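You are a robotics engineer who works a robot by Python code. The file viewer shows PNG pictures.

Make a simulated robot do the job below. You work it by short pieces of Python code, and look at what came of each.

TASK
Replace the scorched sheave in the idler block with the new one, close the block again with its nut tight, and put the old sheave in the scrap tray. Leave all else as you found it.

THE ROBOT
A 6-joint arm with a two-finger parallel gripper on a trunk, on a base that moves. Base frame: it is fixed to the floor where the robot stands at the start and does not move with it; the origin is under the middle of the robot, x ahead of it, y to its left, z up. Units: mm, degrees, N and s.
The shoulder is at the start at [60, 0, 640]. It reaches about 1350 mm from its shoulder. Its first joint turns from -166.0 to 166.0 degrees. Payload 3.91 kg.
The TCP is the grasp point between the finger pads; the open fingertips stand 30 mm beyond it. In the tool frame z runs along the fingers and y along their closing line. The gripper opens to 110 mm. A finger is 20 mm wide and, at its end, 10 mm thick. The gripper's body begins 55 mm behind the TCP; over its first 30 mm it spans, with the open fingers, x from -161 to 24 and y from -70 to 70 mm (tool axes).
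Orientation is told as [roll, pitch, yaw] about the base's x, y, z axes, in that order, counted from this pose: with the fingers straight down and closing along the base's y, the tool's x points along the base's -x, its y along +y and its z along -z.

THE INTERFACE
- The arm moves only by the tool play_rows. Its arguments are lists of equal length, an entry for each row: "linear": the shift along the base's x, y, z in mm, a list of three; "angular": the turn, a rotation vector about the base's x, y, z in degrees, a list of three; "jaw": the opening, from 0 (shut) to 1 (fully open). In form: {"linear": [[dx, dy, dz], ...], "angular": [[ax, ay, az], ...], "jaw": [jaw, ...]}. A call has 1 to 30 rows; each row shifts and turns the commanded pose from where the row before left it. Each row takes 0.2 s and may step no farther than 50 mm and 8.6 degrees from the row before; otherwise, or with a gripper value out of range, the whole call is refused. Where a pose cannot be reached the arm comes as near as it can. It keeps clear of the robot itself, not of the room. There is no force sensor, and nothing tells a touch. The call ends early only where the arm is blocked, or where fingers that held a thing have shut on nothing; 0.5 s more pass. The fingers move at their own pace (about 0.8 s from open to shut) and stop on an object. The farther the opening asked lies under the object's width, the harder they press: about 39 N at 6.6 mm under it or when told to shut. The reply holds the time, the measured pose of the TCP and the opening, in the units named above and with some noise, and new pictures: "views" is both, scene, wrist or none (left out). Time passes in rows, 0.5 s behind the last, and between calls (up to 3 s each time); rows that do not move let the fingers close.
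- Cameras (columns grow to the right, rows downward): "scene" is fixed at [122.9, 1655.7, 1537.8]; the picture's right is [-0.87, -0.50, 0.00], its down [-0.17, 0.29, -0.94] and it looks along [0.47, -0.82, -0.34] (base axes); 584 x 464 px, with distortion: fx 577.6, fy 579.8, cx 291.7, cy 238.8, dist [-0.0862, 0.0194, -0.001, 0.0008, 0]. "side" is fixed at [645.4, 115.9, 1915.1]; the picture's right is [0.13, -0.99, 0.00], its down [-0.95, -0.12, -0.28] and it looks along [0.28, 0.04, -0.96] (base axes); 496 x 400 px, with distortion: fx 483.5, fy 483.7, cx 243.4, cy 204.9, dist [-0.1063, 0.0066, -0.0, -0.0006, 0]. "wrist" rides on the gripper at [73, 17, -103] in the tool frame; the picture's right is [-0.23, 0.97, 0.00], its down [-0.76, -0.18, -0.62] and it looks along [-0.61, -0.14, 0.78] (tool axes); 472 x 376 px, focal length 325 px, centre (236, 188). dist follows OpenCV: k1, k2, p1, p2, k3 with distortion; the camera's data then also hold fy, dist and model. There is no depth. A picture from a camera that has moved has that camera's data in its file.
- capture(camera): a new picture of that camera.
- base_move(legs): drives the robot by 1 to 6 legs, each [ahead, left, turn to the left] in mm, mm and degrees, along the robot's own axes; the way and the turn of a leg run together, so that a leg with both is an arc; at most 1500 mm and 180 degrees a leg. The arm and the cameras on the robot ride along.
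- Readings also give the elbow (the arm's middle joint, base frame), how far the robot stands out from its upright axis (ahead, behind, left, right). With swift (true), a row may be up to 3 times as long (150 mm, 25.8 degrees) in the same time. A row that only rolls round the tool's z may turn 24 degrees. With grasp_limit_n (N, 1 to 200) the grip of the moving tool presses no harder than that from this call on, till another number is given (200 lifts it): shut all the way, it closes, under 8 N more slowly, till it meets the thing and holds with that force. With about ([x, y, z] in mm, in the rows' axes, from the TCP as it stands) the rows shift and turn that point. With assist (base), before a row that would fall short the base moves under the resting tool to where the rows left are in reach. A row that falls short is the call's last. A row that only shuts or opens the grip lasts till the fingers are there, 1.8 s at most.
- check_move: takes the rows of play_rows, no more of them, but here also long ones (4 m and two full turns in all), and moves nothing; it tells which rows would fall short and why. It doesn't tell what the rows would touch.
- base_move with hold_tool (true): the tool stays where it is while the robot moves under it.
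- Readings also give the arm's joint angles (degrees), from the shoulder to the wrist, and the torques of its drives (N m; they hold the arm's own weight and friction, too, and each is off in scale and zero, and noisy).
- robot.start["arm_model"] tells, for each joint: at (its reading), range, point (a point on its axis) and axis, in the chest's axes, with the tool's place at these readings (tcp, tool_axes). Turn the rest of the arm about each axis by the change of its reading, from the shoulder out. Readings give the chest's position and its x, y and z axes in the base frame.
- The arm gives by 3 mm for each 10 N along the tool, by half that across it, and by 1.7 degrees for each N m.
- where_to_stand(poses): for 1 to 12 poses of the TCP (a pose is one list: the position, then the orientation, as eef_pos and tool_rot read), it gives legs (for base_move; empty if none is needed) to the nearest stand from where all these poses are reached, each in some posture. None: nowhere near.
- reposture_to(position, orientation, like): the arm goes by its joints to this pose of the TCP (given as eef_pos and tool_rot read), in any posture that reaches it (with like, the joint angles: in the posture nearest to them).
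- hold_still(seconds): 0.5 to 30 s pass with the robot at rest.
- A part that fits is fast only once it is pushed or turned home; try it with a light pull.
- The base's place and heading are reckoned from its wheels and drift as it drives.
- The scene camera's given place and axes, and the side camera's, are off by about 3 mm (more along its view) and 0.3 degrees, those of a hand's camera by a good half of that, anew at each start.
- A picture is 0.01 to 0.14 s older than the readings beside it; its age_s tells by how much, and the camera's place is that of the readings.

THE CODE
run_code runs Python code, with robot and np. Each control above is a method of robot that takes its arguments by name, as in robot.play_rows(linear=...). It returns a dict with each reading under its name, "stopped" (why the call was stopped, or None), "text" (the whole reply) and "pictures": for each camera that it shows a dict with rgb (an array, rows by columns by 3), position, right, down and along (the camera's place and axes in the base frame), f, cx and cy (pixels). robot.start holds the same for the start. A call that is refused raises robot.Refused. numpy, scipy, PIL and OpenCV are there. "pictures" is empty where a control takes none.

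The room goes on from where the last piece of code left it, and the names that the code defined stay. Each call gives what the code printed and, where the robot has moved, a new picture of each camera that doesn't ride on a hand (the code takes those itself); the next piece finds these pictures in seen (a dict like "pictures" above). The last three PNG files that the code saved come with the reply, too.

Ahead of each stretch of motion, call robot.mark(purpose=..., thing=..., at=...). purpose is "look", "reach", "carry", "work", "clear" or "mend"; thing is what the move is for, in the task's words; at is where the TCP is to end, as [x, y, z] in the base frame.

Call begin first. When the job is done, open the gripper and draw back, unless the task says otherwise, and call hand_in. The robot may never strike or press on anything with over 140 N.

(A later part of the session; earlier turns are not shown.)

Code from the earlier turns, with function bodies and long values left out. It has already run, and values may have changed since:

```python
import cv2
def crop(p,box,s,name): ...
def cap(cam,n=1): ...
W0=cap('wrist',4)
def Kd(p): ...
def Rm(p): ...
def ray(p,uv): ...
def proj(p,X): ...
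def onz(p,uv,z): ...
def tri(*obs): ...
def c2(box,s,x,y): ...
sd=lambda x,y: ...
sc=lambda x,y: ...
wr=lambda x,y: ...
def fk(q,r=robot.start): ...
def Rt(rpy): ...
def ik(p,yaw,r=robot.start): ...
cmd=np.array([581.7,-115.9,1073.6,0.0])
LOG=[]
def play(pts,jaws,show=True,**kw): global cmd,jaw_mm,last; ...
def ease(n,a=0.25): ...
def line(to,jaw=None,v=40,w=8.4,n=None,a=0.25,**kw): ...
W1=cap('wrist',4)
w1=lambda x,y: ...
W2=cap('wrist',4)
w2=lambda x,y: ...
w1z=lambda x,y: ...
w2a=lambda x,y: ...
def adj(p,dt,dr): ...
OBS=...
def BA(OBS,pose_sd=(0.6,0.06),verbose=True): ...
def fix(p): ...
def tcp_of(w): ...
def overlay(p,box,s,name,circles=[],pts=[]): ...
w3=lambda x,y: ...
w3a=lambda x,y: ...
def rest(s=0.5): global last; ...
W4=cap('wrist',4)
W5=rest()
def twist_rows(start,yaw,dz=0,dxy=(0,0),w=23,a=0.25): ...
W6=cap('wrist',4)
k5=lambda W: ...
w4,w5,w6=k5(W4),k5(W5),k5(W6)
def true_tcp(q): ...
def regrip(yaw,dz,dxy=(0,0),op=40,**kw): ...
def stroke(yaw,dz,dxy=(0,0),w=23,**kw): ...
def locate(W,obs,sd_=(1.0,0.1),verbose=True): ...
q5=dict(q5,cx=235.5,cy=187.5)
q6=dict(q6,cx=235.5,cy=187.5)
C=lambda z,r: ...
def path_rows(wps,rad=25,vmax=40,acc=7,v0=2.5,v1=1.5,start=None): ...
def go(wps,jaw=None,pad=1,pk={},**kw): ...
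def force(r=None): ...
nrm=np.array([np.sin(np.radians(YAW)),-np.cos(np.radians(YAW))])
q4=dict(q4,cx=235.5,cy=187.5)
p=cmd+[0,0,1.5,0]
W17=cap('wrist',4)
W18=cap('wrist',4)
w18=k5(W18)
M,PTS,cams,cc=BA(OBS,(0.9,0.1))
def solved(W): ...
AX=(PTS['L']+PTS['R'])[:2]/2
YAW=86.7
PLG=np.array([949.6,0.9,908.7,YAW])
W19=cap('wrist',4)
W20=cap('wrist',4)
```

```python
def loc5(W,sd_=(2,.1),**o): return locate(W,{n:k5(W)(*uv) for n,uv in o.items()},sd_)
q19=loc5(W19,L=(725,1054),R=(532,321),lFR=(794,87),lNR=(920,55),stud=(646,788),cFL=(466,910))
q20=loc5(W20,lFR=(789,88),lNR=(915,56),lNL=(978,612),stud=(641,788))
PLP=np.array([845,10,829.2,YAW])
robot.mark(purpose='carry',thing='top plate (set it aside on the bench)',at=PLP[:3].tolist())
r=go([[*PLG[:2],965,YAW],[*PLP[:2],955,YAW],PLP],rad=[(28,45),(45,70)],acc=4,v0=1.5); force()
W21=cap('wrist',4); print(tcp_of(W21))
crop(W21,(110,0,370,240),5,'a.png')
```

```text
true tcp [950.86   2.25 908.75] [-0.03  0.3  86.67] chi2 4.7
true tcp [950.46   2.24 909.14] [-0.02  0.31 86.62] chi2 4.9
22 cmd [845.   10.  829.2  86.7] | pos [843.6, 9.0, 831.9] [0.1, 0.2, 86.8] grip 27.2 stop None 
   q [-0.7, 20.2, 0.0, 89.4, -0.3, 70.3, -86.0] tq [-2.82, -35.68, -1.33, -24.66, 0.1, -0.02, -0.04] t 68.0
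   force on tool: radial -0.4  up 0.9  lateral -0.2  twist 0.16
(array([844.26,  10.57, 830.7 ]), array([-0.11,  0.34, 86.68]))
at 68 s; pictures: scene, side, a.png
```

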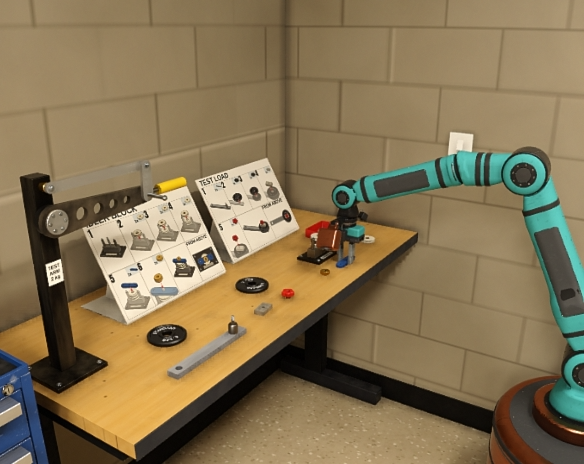

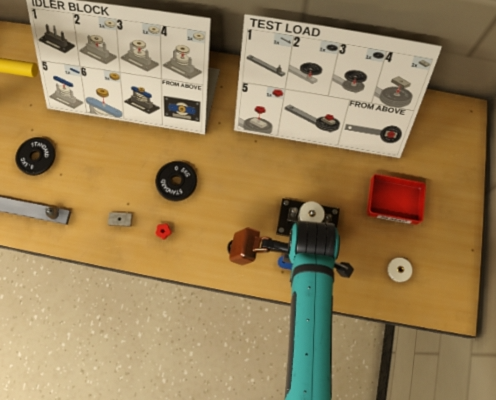

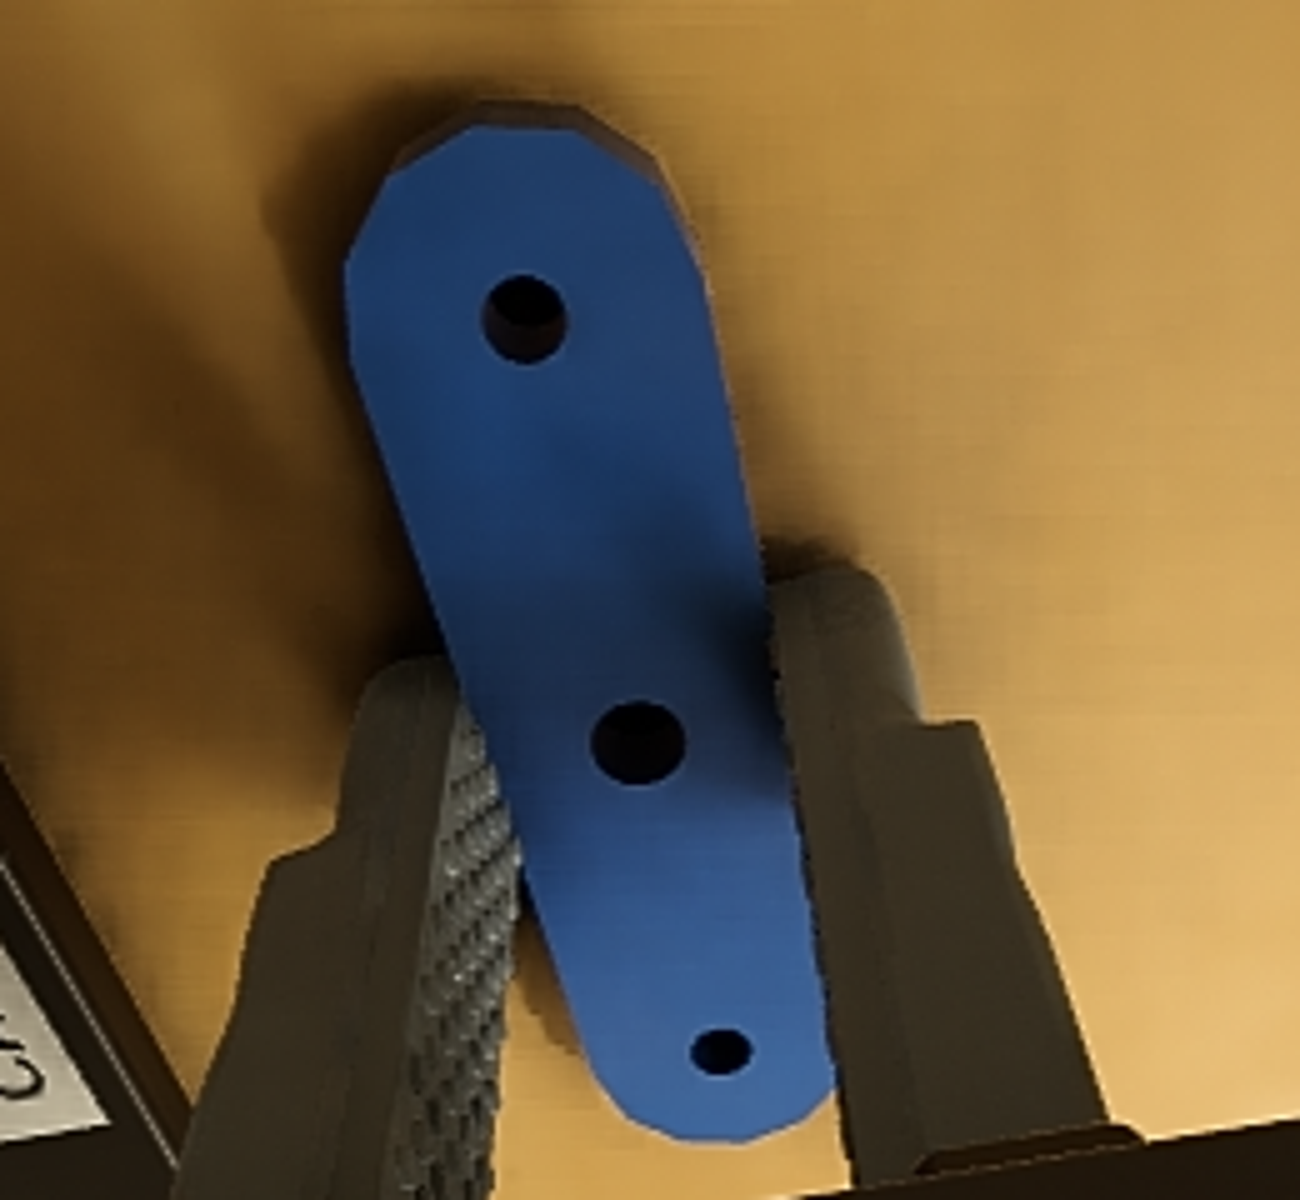

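```python
robot.mark(purpose='clear',thing='top plate',at=PLP[:3].tolist())
r=play([cmd],[42]); force(); W22=cap('wrist',4)
S22=cap('scene',6); D22=cap('side',6)
robot.mark(purpose='reach',thing='top sheave of the idler block',at=[949.6,0.7,896])
r=go([[*PLP[:2],960,YAW],[949.6,0.7,965,YAW],[949.6,0.7,925,YAW]],rad=[(70,45),(45,36)],jaw=72,acc=6)
W23=cap('wrist',4); print(tcp_of(W23))
crop(W22,(110,0,370,240),5,'a.png');crop(W23,(110,0,370,220),5,'b.png');crop(S22,(295,215,345,270),14,'c.png')
```

```text
23 cmd [845.   10.  829.2  86.7] | pos [843.7, 9.1, 830.2] [0.1, 0.2, 86.8] grip 42.0 stop None 
   q [-0.7, 20.3, 0.0, 89.4, -0.2, 70.2, -86.1] tq [-1.35, -37.86, -1.31, -25.59, 0.22, -0.11, -0.26] t 68.8
   force on tool: radial -0.5  up -1.1  lateral -0.7  twist -0.06
24 cmd [949.6   0.7 925.   86.7] | pos [949.7, 2.5, 925.3] [0.0, 0.0, 86.9] grip 71.9 stop None 
   q [0.0, 29.8, 0.0, 64.5, 0.1, 85.4, -86.8] tq [-2.01, -45.48, -1.55, -26.95, 0.22, -0.09, -0.29] t 71.8
(array([951.95,   2.26, 925.25]), array([-0.04, -0.03, 86.71]))
at 72 s; pictures: scene, side, a.png, b.png, c.png
```

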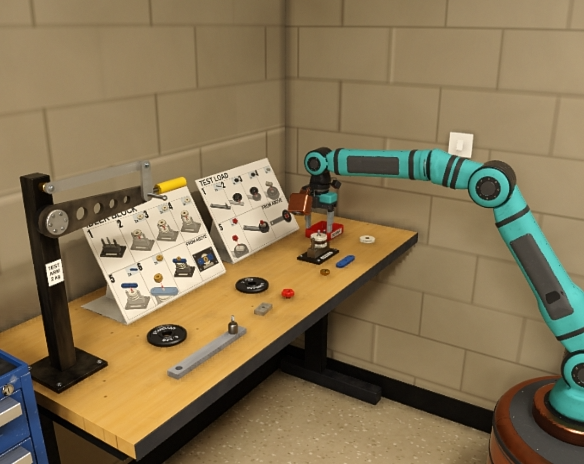

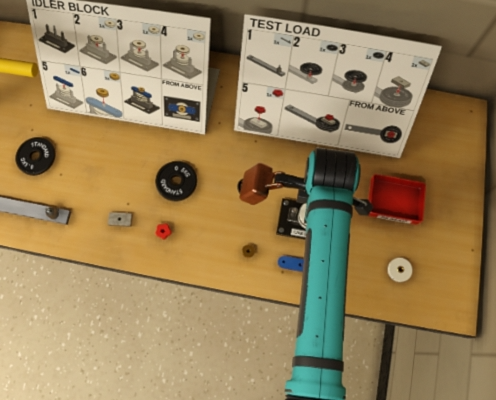

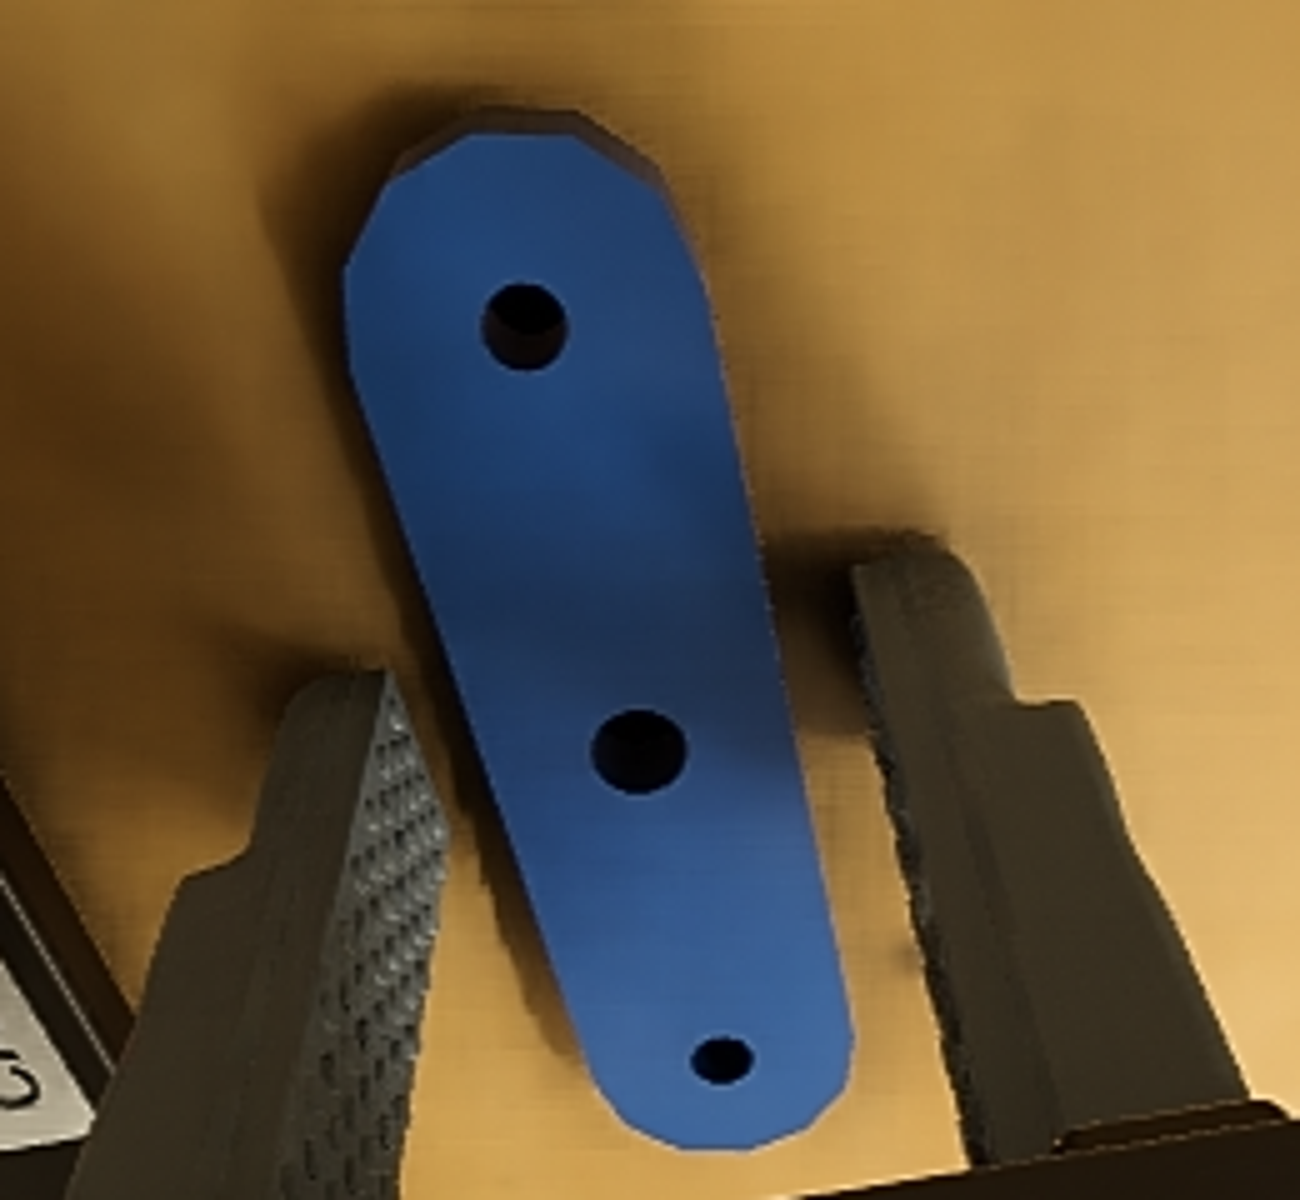

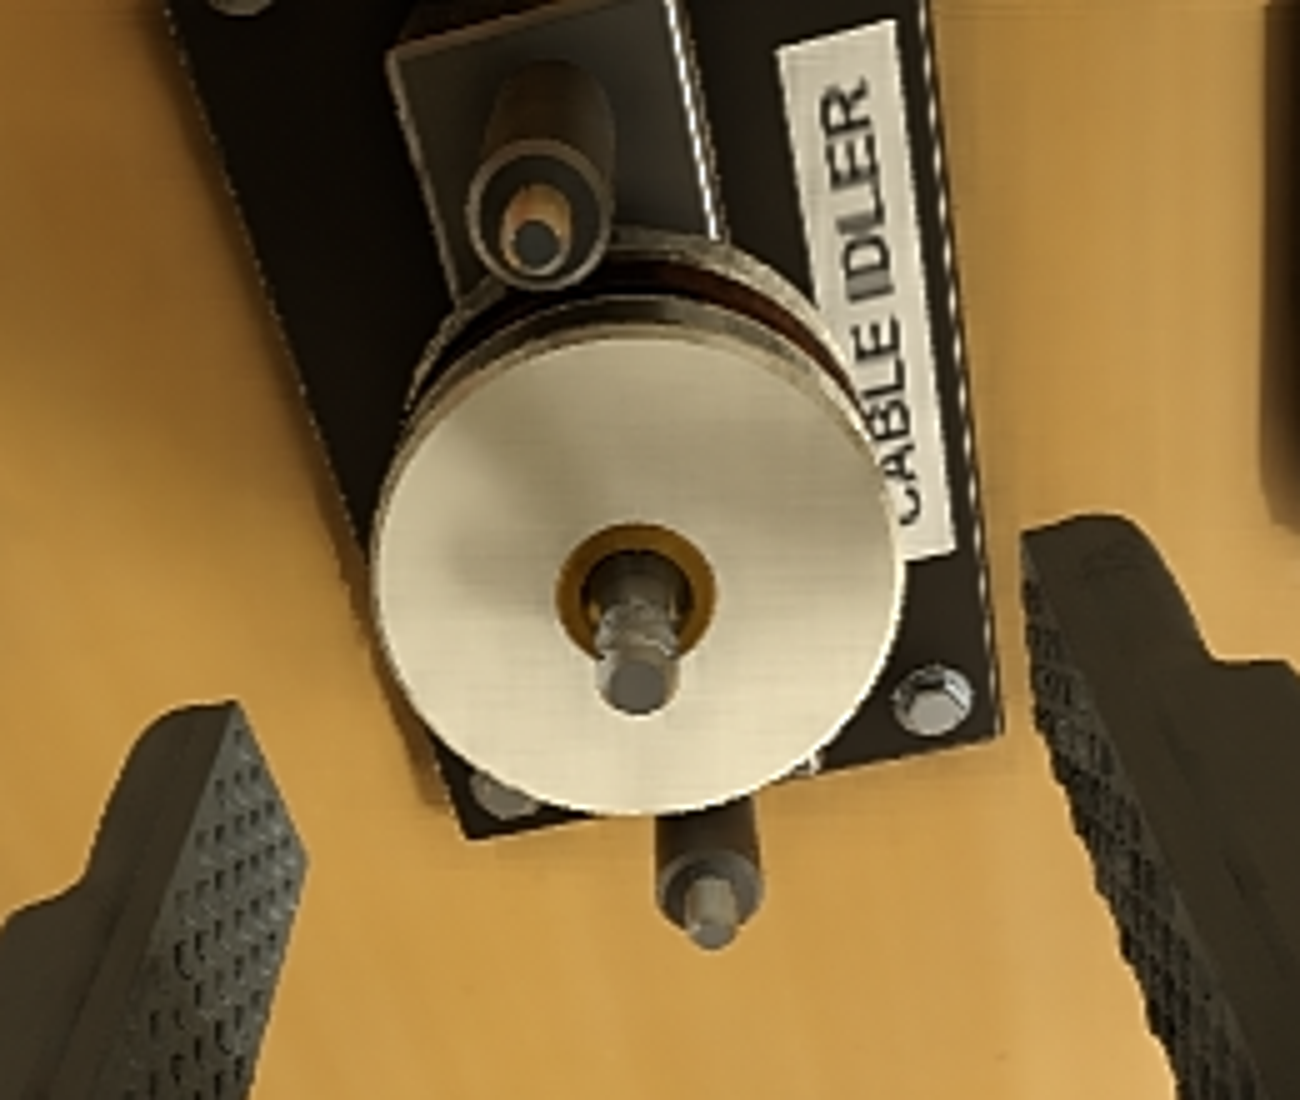

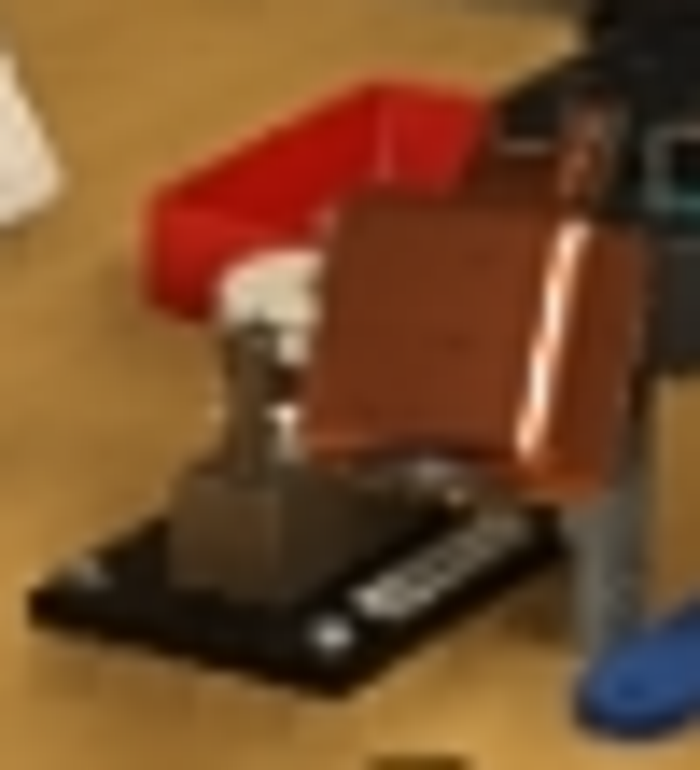

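```python
w23=k5(W23); w19=k5(W19)
for n,uv in dict(lFR=(777,48),lNR=(895,18),lNL=(955,551),stud=(638,687),cFL=(469,839),sNL=(935,711),bR=(386,51)).items(): OBS[n].append(w23(*uv))
for n,uv in dict(L=(725,1054),R=(532,321),lFR=(794,87),lNR=(920,55),stud=(646,788),cFL=(466,910)).items(): OBS[n].append(w19(*uv))
M,PTS,cams,cc=BA(OBS,(0.9,0.1))
for W in (W0,W1,W2,W4,W5,W6,W18,W19,W23): print(*true_tcp(solved(W)))
AX=(PTS['L']+PTS['R'])[:2]/2; print(AX)
q23=solved(W23)
def onaxis(q,uv,ax):
    o,v=ray(q,uv); t=((np.array(ax[:2])-o[:2])@v[:2])/(v[:2]@v[:2]); return o+t*v
print('bush',onaxis(q23,w23(636,597)[1],AX))
PTS['pR']=onaxis(q23,w23(536,243)[1],PTS['R']);PTS['pL']=onaxis(q23,w23(711,933)[1],PTS['L']);print(PTS['pR'],PTS['pL'])
PTS['cNL']=onz(q23,w23(1004,737)[1],810.8)
overlay(q23,(170,30,310,170),8,'a.png',[C(876,27.5),C(876,8.3),C(876,5.5),C(865,27.5),C(853,27.5),C(841,27.5)])
```

```text
chi2 57.31866661264034 dof 113 mount [-1.28 -2.22 -4.08 -0.01  0.12  0.15] tool [ 4.46 -0.29 -1.8 ] -0.1382924427476093 0.894481326370435
[[ 0.34 -0.48  0.01 -0.02  0.04  0.05]
 [-0.7  -1.22  0.18  0.03 -0.   -0.03]
 [-0.14  1.28  2.51 -0.02  0.07 -0.01]
 [ 0.7  -0.12  0.11  0.03  0.01 -0.02]
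 [ 0.19 -0.4  -0.38  0.06  0.03 -0.03]
 [-0.35  0.24 -0.19 -0.01 -0.03  0.02]
 [-0.08  0.02 -0.62 -0.01 -0.    0.03]
 [-0.46 -0.58 -0.76  0.04 -0.01  0.01]
 [ 0.71  0.49 -0.15 -0.23  0.27  0.16]
 [ 0.22  0.29 -0.02 -0.03  0.02 -0.01]
 [ 1.25  0.31 -0.07 -0.04  0.04  0.01]]
nut [950.78   1.38 901.69] [0.43 0.37 0.87]
L [952.55  40.05 887.14] [0.36 0.42 0.74]
R [948.11 -37.31 887.2 ] [0.36 0.38 0.75]
sFR [980.92 -58.84 816.79] [0.5  0.69 1.9 ]
sFL [987.64  58.18 815.74] [0.48 0.6  1.45]
sNR [913.45 -55.49 814.32] [0.46 0.54 1.43]
cFR [990.8  -69.45 811.34] [0.48 0.72 1.86]
knot [824.19  47.65 801.63] [0.76 0.53 1.31]
new [ 862.5  -223.28  811.56] [0.76 0.98 1.49]
bL [967.65  49.88 839.95] [0.58 0.62 1.63]
bR [962.69 -48.57 840.6 ] [0.39 0.42 0.98]
stud [950.29   1.53 894.17] [0.36 0.38 0.76]
sNL [920.16  62.19 814.89] [0.46 0.6  1.26]
lNR [908.64 -31.14 812.36] [0.43 0.4  1.19]
lFR [922.67 -31.92 812.04] [0.41 0.4  1.21]
lNL [912.72  38.11 812.6 ] [0.43 0.45 1.12]
cFL [997.74  67.36 810.75] [0.49 0.73 1.33]
[ 583.01 -114.73 1073.81] [ 0.01  0.07 -0.08]
[ 944.39    2.7  1006.44] [   0.03   -0.05 -104.91]
[951.89   3.66 962.52] [   0.02    0.06 -166.17]
[949.31   1.32 919.85] [  -0.      0.07 -166.19]
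[951.64   1.31 919.76] [ 0.04 -0.09 13.66]
[949.46   1.95 920.82] [  0.07  -0.11 166.14]
[951.24   1.06 936.3 ] [ 0.2  -0.13 86.67]
[951.13   2.49 908.45] [-0.05  0.32 86.69]
[950.75   2.89 925.56] [-0.02 -0.08 86.72]
[950.33   1.37]
bush [950.36   1.37 875.86]
[948.06 -37.28 885.2 ] [952.7   40.02 884.59]
at 72 s; pictures: a.png
```

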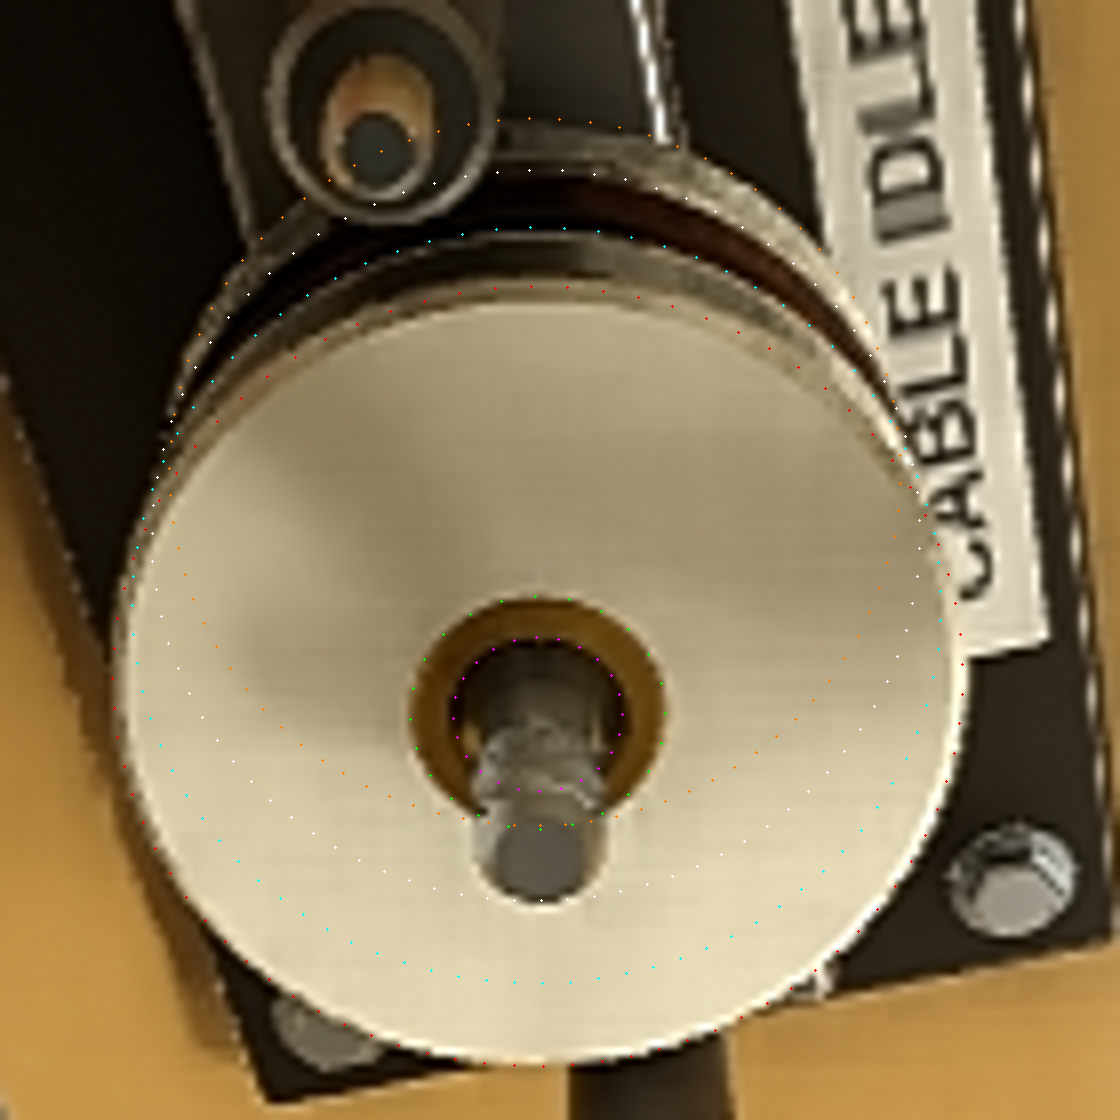

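```python
SG3=np.array([949.3,0.3,894.6,YAW])
r=go([SG3],jaw=68,acc=4); force()
W24=cap('wrist',4); print(tcp_of(W24))
# automatic tracking of block landmarks against a solved reference picture
def gray(p): return cv2.cvtColor(p['rgb'],cv2.COLOR_RGB2GRAY).astype(np.float32)
def patch(p,X,half,res=0.15):
    g=np.arange(-half,half+1e-6,res); xx,yy=np.meshgrid(g,g)
    uv=proj(p,np.c_[xx.ravel()+X[0],yy.ravel()+X[1],np.full(xx.size,X[2])]).astype(np.float32)
    return cv2.remap(np.sqrt(gray(p)),uv[:,0].reshape(xx.shape),uv[:,1].reshape(xx.shape),cv2.INTER_CUBIC,borderMode=cv2.BORDER_REPLICATE)
def track(ref,q,X,half=6,sr=4.5,res=0.15):
    a=patch(ref,X,half,res); b=patch(q,X,half+sr,res); m=cv2.matchTemplate(b,a,cv2.TM_CCOEFF_NORMED)
    _,sc_,_,l=cv2.minMaxLoc(m); d=np.array(l)*res-sr
    return proj(q,X+np.r_[d,0])[0],sc_
PTS['t1']=onz(q23,w23(855,150)[1],812.3);PTS['t2']=onz(q23,w23(875,270)[1],812.3)
HALF=dict(lFR=4.5,lNR=3,lNL=4.5,t1=6,t2=6,cFL=3,cNL=4.5,sNL=6,bR=4.5,pR=3,pL=3,stud=3.6)
def autoloc(W,names=None,ref=None,extra={},thr=.88):
    ref=ref or q23; q=fix(W)
    for it in range(2):
        o={};s={}
        for n in (names or HALF):
            uv,sc_=track(ref,q,PTS[n],HALF[n],4.5 if it==0 else 1.5); s[n]=round(sc_,2)
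            if sc_>thr and 2<uv[0]<470 and 2<uv[1]<374: o[n]=(W,uv)
        o.update({n:k5(W)(*uv) for n,uv in extra.items()})
        q=locate(W,o,(2,.1),verbose=False)
        while len(o)>3:
            e={n:np.linalg.norm(proj(q,PTS[n])[0]-o[n][1]) for n in o}; n=max(e,key=e.get)
            if e[n]<.8: break
            del o[n]; q=locate(W,o,(2,.1),verbose=False)
    print({n:(s.get(n),round(float(np.linalg.norm(proj(q,PTS[n])[0]-o[n][1])),2)) for n in o}); print('true tcp',*true_tcp(q))
    return q
q24=autoloc(W24)
crop(W24,(110,0,370,220),5,'a.png')
```

```text
25 cmd [949.3   0.3 894.6  86.7] | pos [948.7, 1.0, 895.0] [0.1, 0.1, 86.9] grip 68.2 stop None 
   q [0.0, 29.7, 0.0, 67.9, 0.1, 82.2, -86.8] tq [-1.53, -46.06, -1.22, -26.71, 0.34, -0.11, -0.21] t 73.1
   force on tool: radial -0.6  up -0.6  lateral -1.3  twist -0.01
(array([948.4 ,   2.48, 894.19]), array([ 0.1 , -0.09, 86.7 ]))
{'lFR': (0.99, 0.1), 'lNR': (0.97, 0.09), 'lNL': (0.95, 0.21), 't1': (0.91, 0.07), 'sNL': (0.89, 0.28), 'bR': (0.94, 0.31), 'stud': (0.9, 0.1)}
true tcp [949.02   3.28 895.17] [ 0.07 -0.06 86.76]
at 73 s; pictures: scene, side, a.png
```

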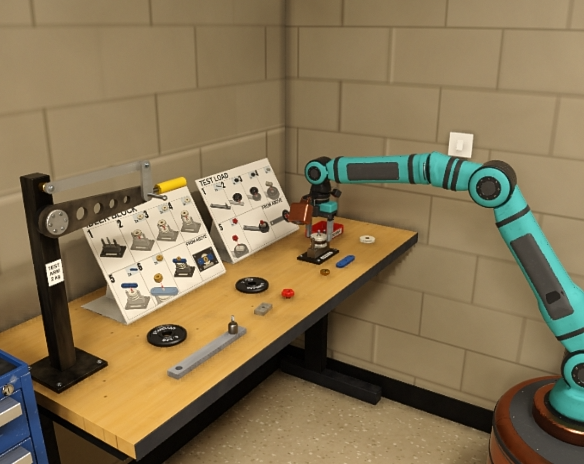

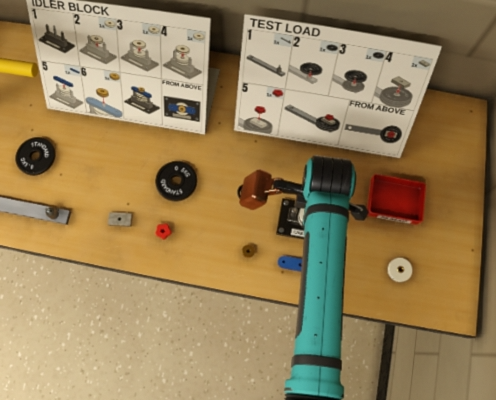

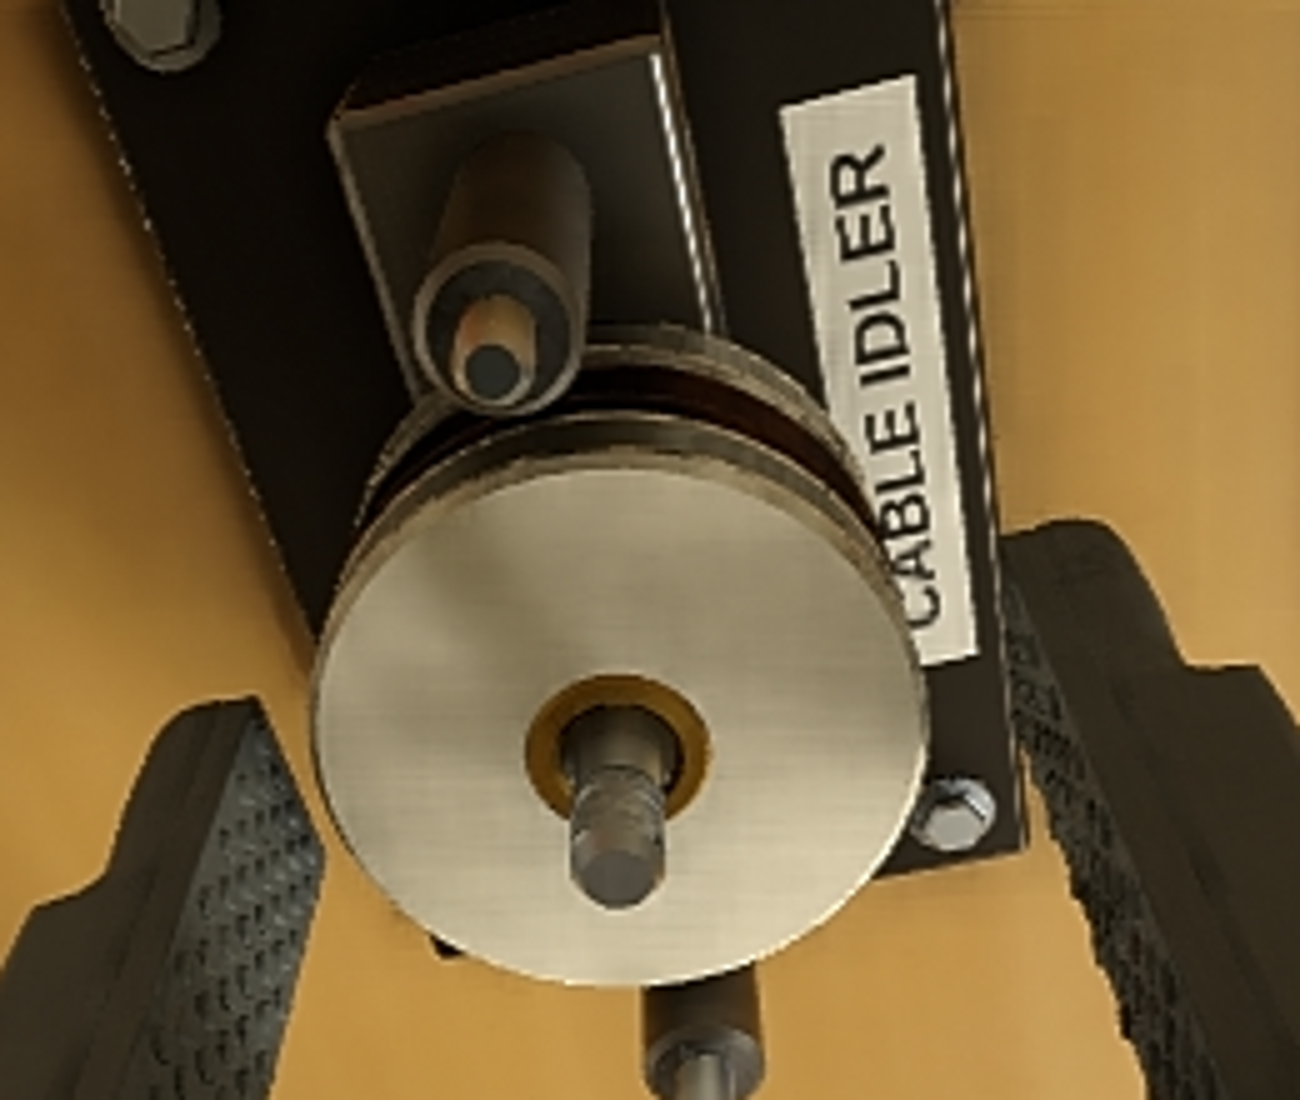

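```python
p=cmd+[1.0,-1.4,0,0]
r=play([p,p],[62,0]); force()
W25=cap('wrist',4); print(tcp_of(W25))
q25=autoloc(W25)
crop(W25,(110,0,370,220),5,'a.png')
for i,L in enumerate(LOG): print(i,np.array(L['r']['eef_pos'])-L['cmd'][:3],tcp_of(L['w'])[0]-L['cmd'][:3],L['r']['robot x, y, heading'],L['r']['chest position'])
```

```text
26 cmd [950.3  -1.1 894.6  86.7] | pos [950.5, -1.0, 894.4] [0.1, -0.1, 86.9] grip 54.6 stop None 
   q [0.1, 29.9, 0.0, 67.5, 0.2, 82.3, -87.0] tq [0.14, -44.2, -0.91, -26.38, -0.15, 0.2, -0.18] t 74.0
   force on tool: radial 0.2  up 0.5  lateral 0.9  twist 0.02
(array([950.26,   1.4 , 894.73]), array([ 0.11, -0.21, 86.73]))
{'lFR': (0.99, 0.02), 'lNR': (0.98, 0.05), 't1': (0.89, 0.04), 'cFL': (0.89, 0.1), 'bR': (0.97, 0.13)}
true tcp [950.58   1.49 894.67] [ 0.13 -0.17 86.75]
0 [-1.2 -0.4  0.9] [-1.14  0.6   1.73] [-0.5, 2.4, 0.0] [64.5, 1.3, 640.5]
1 [ 1.4 -0.7  1.1] [ 0.   -0.06  1.47] [-0.5, 2.4, 0.0] [64.6, 1.3, 640.5]
2 [ 0.5 -1.   0.3] [ 0.09 -0.    0.55] [-0.5, 2.4, 0.0] [64.6, 1.3, 640.5]
3 [ 0.5 -1.1  0.4] [ 0.14 -0.12  0.59] [-0.5, 2.4, 0.0] [64.6, 1.3, 640.5]
4 [ 0.  -1.1  1.3] [-0.59  1.24  2.25] [-0.5, 2.4, 0.0] [64.3, 1.4, 640.6]
5 [ 0.9 -0.3  1.9] [2.57 0.29 1.96] [-0.5, 2.4, 0.0] [64.6, 1.1, 640.6]
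6 [ 0.9 -0.3  1.9] [2.51 0.26 1.99] [-0.5, 2.4, 0.0] [64.6, 1.1, 640.6]
7 [ 0.5 -2.3 -0.6] [-0.66  0.54 -0.29] [-0.5, 2.4, 0.0] [64.5, 1.2, 640.5]
8 [-1.5 -1.2 -1.5] [0.02 1.22 0.72] [-0.5, 2.4, 0.0] [64.6, 1.1, 640.5]
9 [ 0.  -1.  -3.1] [-1.49 -0.5  -3.04] [-0.5, 2.4, 0.0] [64.8, 1.2, 640.5]
10 [ 1.  -0.7  0.7] [-0.51  1.68 -0.8 ] [-0.5, 2.4, 0.0] [64.5, 1.2, 640.6]
11 [-0.2 -1.1 -2.2] [ 0.59 -0.05 -2.1 ] [-0.5, 2.4, 0.0] [64.9, 1.2, 640.5]
12 [-0.8 -1.4  0.7] [0.54 0.62 0.13] [-0.5, 2.4, 0.0] [64.6, 1.2, 640.5]
13 [ 0.1 -1.1 -3.6] [ 0.81  1.71 -2.63] [-0.6, 2.4, 0.0] [64.6, 1.3, 640.5]
14 [ 0.4 -0.8 -1.2] [ 0.05 -0.12  0.21] [-0.5, 2.4, 0.0] [64.7, 1.2, 640.5]
15 [-0.6 -1.5  0.6] [ 1.16 -0.64  1.57] [-0.5, 2.4, 0.0] [64.6, 1.3, 640.5]
16 [0.6 0.5 0.3] [-0.24  1.59  0.63] [-0.5, 2.4, 0.0] [64.1, 1.7, 640.6]
17 [1.1 0.7 2.2] [0.36 2.15 3.17] [-0.5, 2.4, 0.0] [63.1, 0.8, 639.2]
18 [0.3 2.3 0.8] [ 0.55  3.78 -0.52] [-0.5, 2.4, 0.0] [63.4, 0.9, 639.2]
19 [ 0.2 -1.1  1.5] [1.26 0.52 0.79] [-0.5, 2.4, 0.0] [64.1, 1.3, 638.3]
20 [ 0.3 -1.1  0.3] [ 1.35  2.68 -0.44] [-0.5, 2.4, 0.0] [64.1, 1.3, 638.3]
21 [ 0.1 -1.2  0.4] [ 1.25  2.55 -0.42] [-0.5, 2.4, 0.0] [64.0, 1.3, 638.3]
22 [-1.4 -1.   2.7] [-0.74  0.57  1.5 ] [-0.5, 2.4, 0.0] [63.0, 0.8, 639.6]
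23 [-1.3 -0.9  1. ] [-0.62  0.37  0.74] [-0.5, 2.4, 0.0] [63.1, 0.9, 639.6]
24 [0.1 1.8 0.3] [2.35 1.56 0.25] [-0.5, 2.4, 0.0] [63.5, 0.9, 638.2]
25 [-0.6  0.7  0.4] [-0.9   2.18 -0.41] [-0.5, 2.4, 0.0] [63.4, 0.9, 638.2]
26 [ 0.2  0.1 -0.2] [-0.04  2.5   0.13] [-0.5, 2.4, 0.0] [63.4, 1.1, 638.3]
at 74 s; pictures: scene, side, a.png
```

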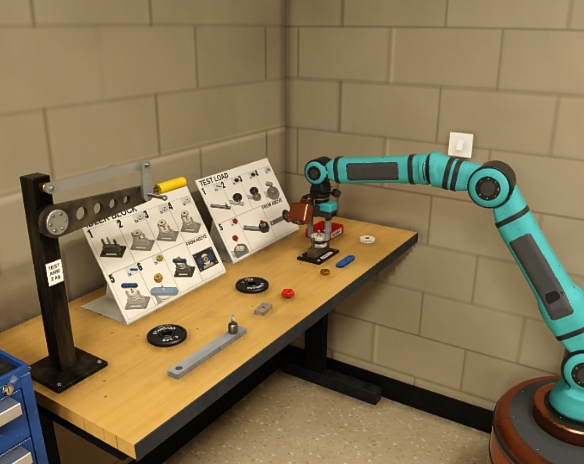

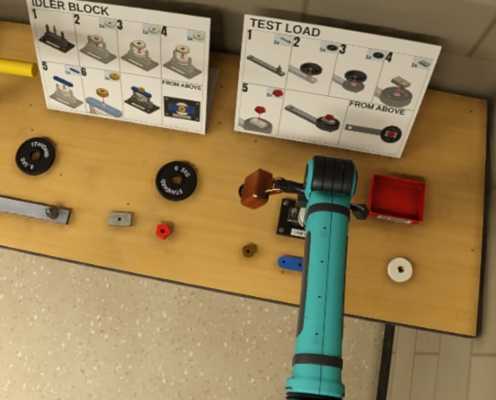

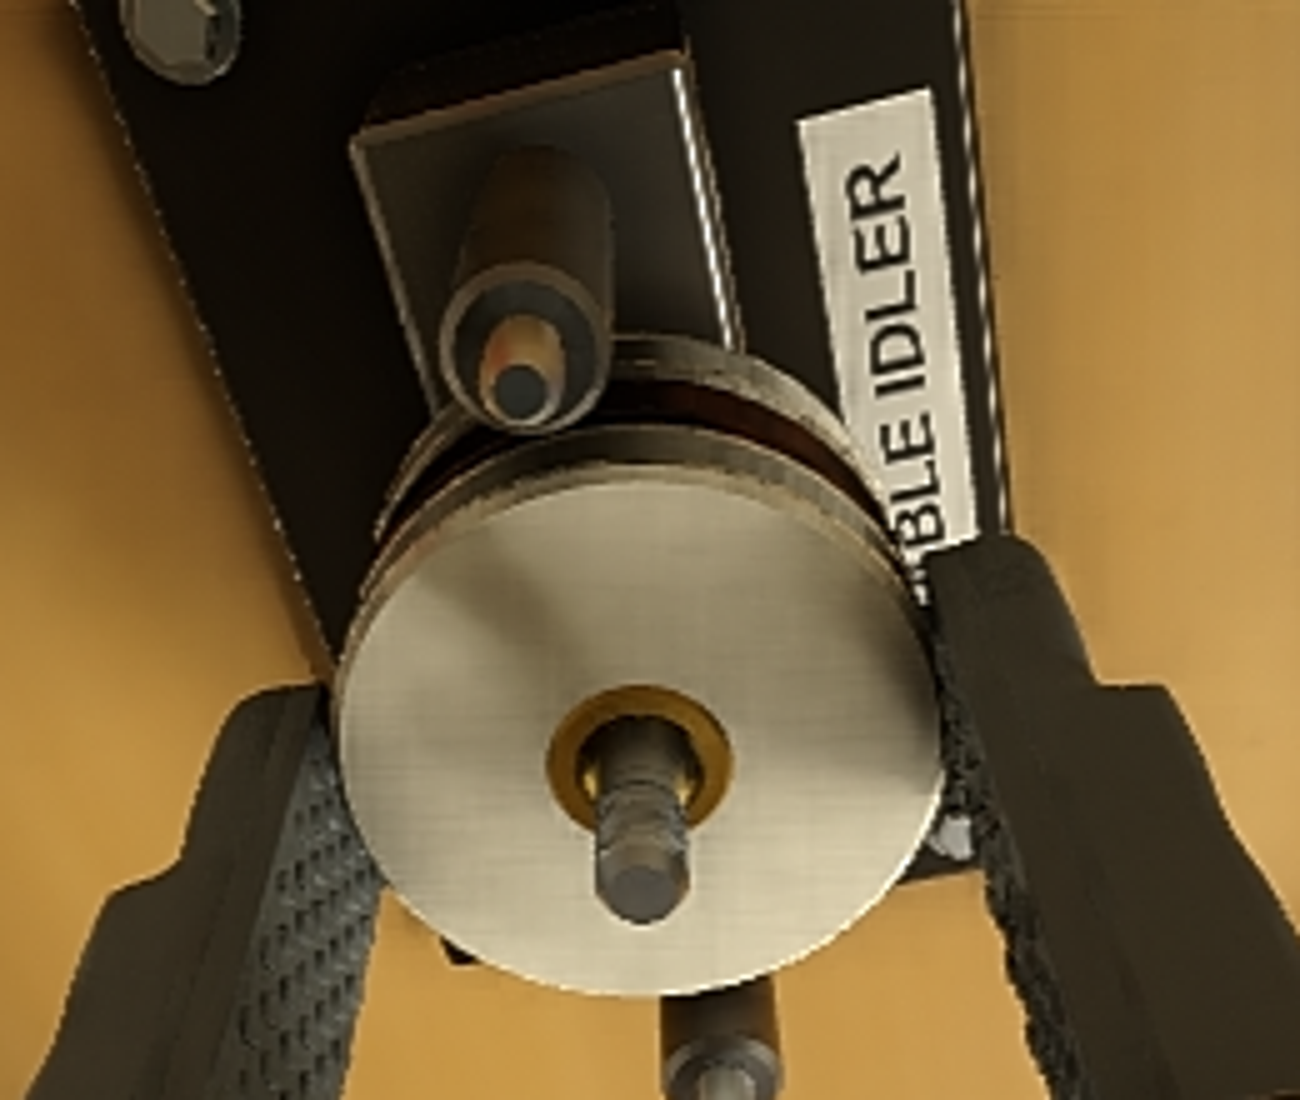

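```python
SG3=cmd.copy()
SP3=np.array([850,-110,830.0,YAW])
robot.mark(purpose='carry',thing='top sheave (set it aside on the bench)',at=SP3[:3].tolist())
r=go([cmd+[0,0,18,0]],acc=4,pad=0); force()
W26=cap('wrist',4); q26=autoloc(W26)
crop(W26,(110,0,370,220),5,'a.png')
```

```text
27 cmd [950.3  -1.1 912.6  86.7] | pos [949.9, -1.0, 912.5] [0.1, 0.0, 86.9] grip 54.6 stop None 
   q [0.1, 29.8, 0.0, 65.9, 0.2, 84.1, -87.0] tq [-1.5, -46.44, -1.28, -28.02, 0.14, 0.22, -0.23] t 75.2
   force on tool: radial 0.2  up -2.2  lateral -0.4  twist -0.03
{'lFR': (0.99, 0.0), 'lNR': (0.98, 0.01), 't1': (0.91, 0.01), 't2': (0.92, 0.01), 'bR': (0.97, 0.02)}
true tcp [950.26   0.41 912.5 ] [ 0.09 -0.14 86.71]
at 75 s; pictures: scene, side, a.png
```

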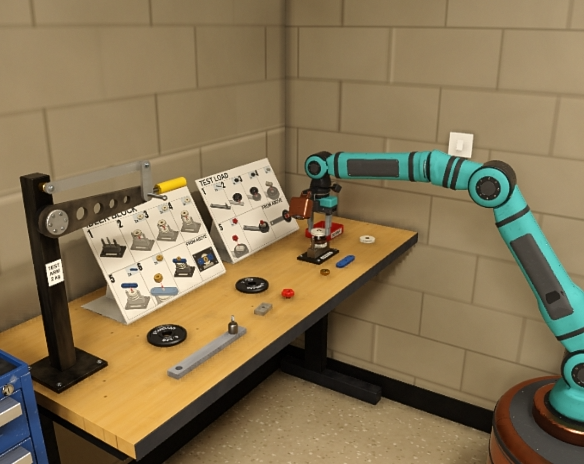

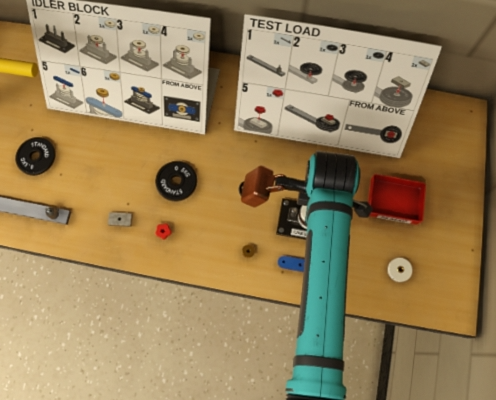

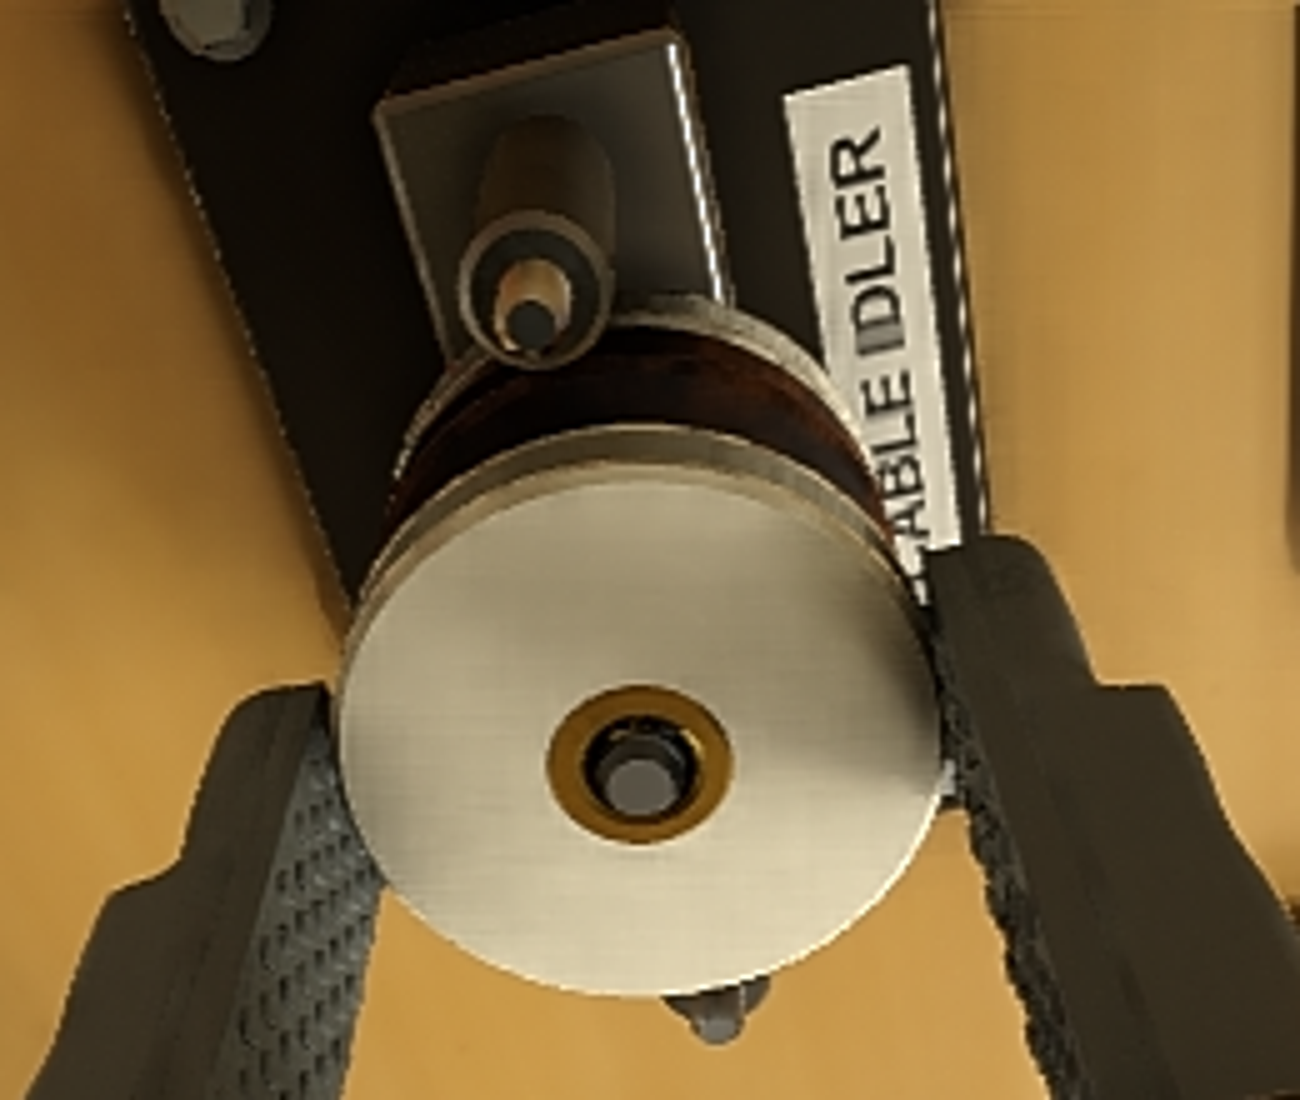

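```python
SP3=np.array([850,-110,829.6,YAW])
r=go([[*cmd[:2],965,YAW],[*SP3[:2],950,YAW],SP3],rad=[(30,50),(55,70)],acc=4); force()
W27=cap('wrist',4); print(tcp_of(W27))
crop(W27,(0,0,472,260),3,'a.png')
```

```text
28 cmd [ 850.  -110.   829.6   86.7] | pos [849.7, -111.8, 830.6] [0.1, 0.0, 86.9] grip 54.6 stop None 
   q [8.1, 21.5, 0.0, 87.4, 0.1, 70.9, -95.0] tq [-2.75, -37.18, -1.33, -24.38, 0.24, -0.13, -0.17] t 78.7
   force on tool: radial -0.5  up 1.3  lateral -0.8  twist 0.03
(array([ 850.35, -109.95,  831.28]), array([ 0.15, -0.17, 86.76]))
at 79 s; pictures: scene, side, a.png
```

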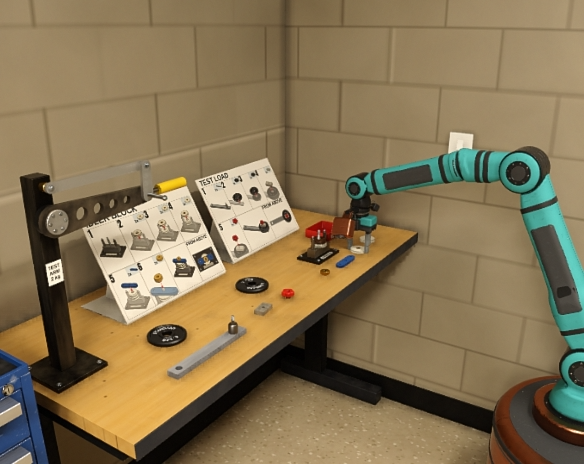

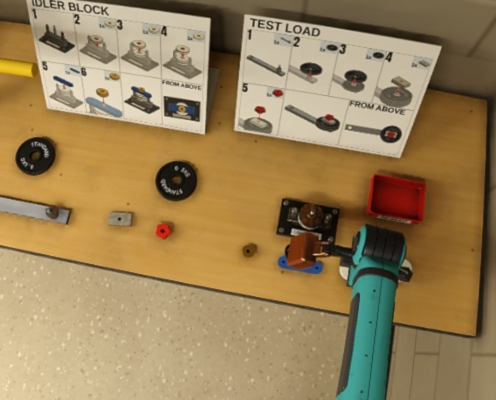

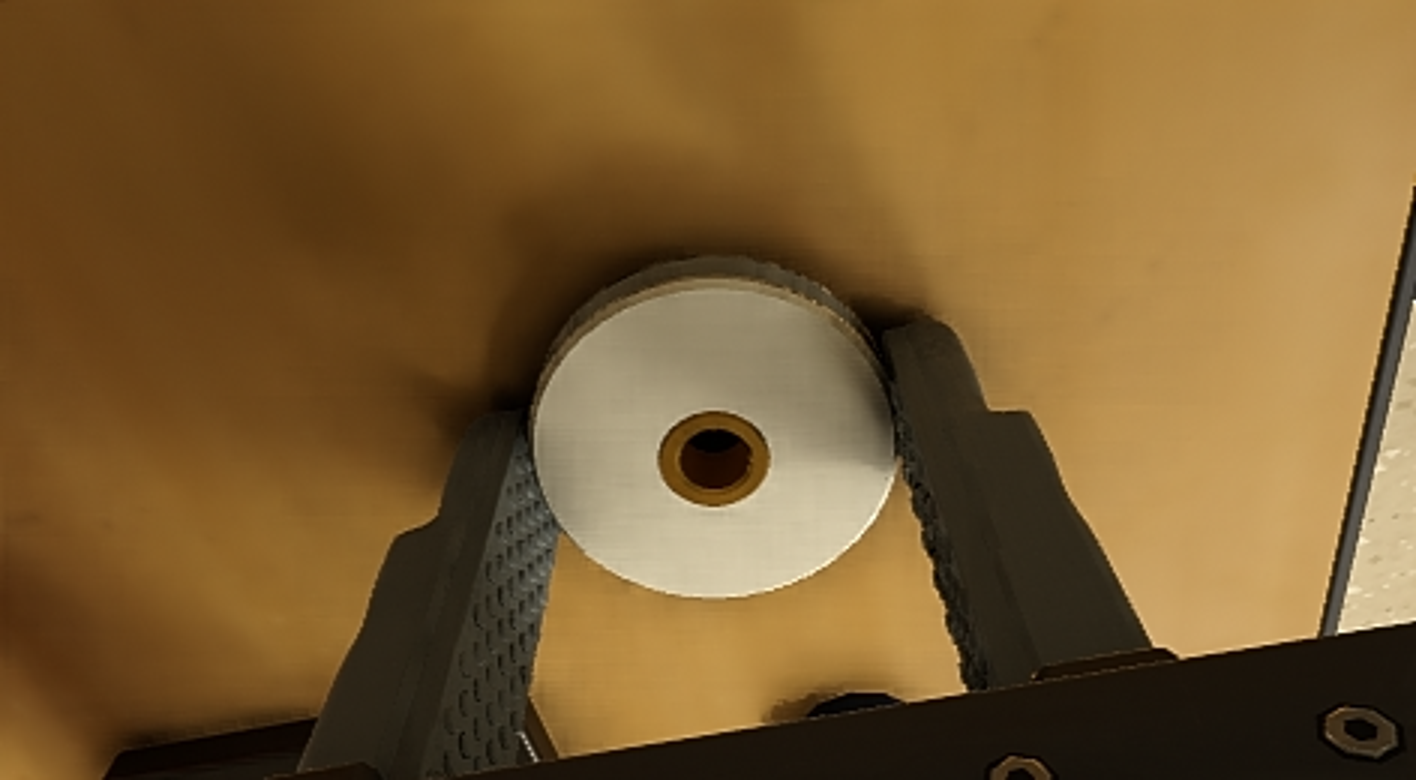

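```python
robot.mark(purpose='clear',thing='top sheave',at=SP3[:3].tolist())
r=play([cmd],[70]); force(); W28=cap('wrist',4)
SG2=np.array([949.8,0.0,882.8,YAW])
robot.mark(purpose='reach',thing='scorched sheave',at=SG2[:3].tolist())
r=go([[*SP3[:2],945,YAW],[*SG2[:2],965,YAW],SG2],rad=[(70,55),(50,40)],acc=5); force()
W29=cap('wrist',4); print(tcp_of(W29)); q29=autoloc(W29)
crop(W28,(110,0,370,220),5,'a.png');crop(W29,(110,0,370,220),5,'b.png')
```

```text
29 cmd [ 850.  -110.   829.6   86.7] | pos [850.0, -112.2, 829.6] [0.1, 0.0, 86.9] grip 70.3 stop None 
   q [8.1, 21.6, 0.0, 87.5, 0.1, 70.8, -94.9] tq [-2.81, -37.27, -1.36, -24.79, 0.28, -0.28, -0.2] t 79.3
   force on tool: radial -1.2  up 1.0  lateral -1.0  twist 0.00
30 cmd [949.8   0.  882.8  86.7] | pos [950.7, 0.9, 883.8] [0.2, 0.0, 86.9] grip 70.3 stop None 
   q [0.0, 30.0, 0.0, 68.6, 0.1, 81.3, -86.8] tq [-2.17, -46.35, -1.33, -26.36, 0.31, -0.08, -0.28] t 82.7
   force on tool: radial -0.4  up -0.4  lateral -1.1  twist -0.08
(array([949.94,   2.33, 884.17]), array([ 0.11, -0.08, 86.66]))
{'lFR': (0.99, 0.1), 'lNR': (0.99, 0.11), 't1': (0.92, 0.09), 'cFL': (0.99, 0.03), 'cNL': (0.97, 0.24), 'sNL': (0.94, 0.22), 'bR': (0.95, 0.24)}
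true tcp [950.38   2.46 884.37] [ 0.09 -0.04 86.75]
at 83 s; pictures: scene, side, a.png, b.png
```

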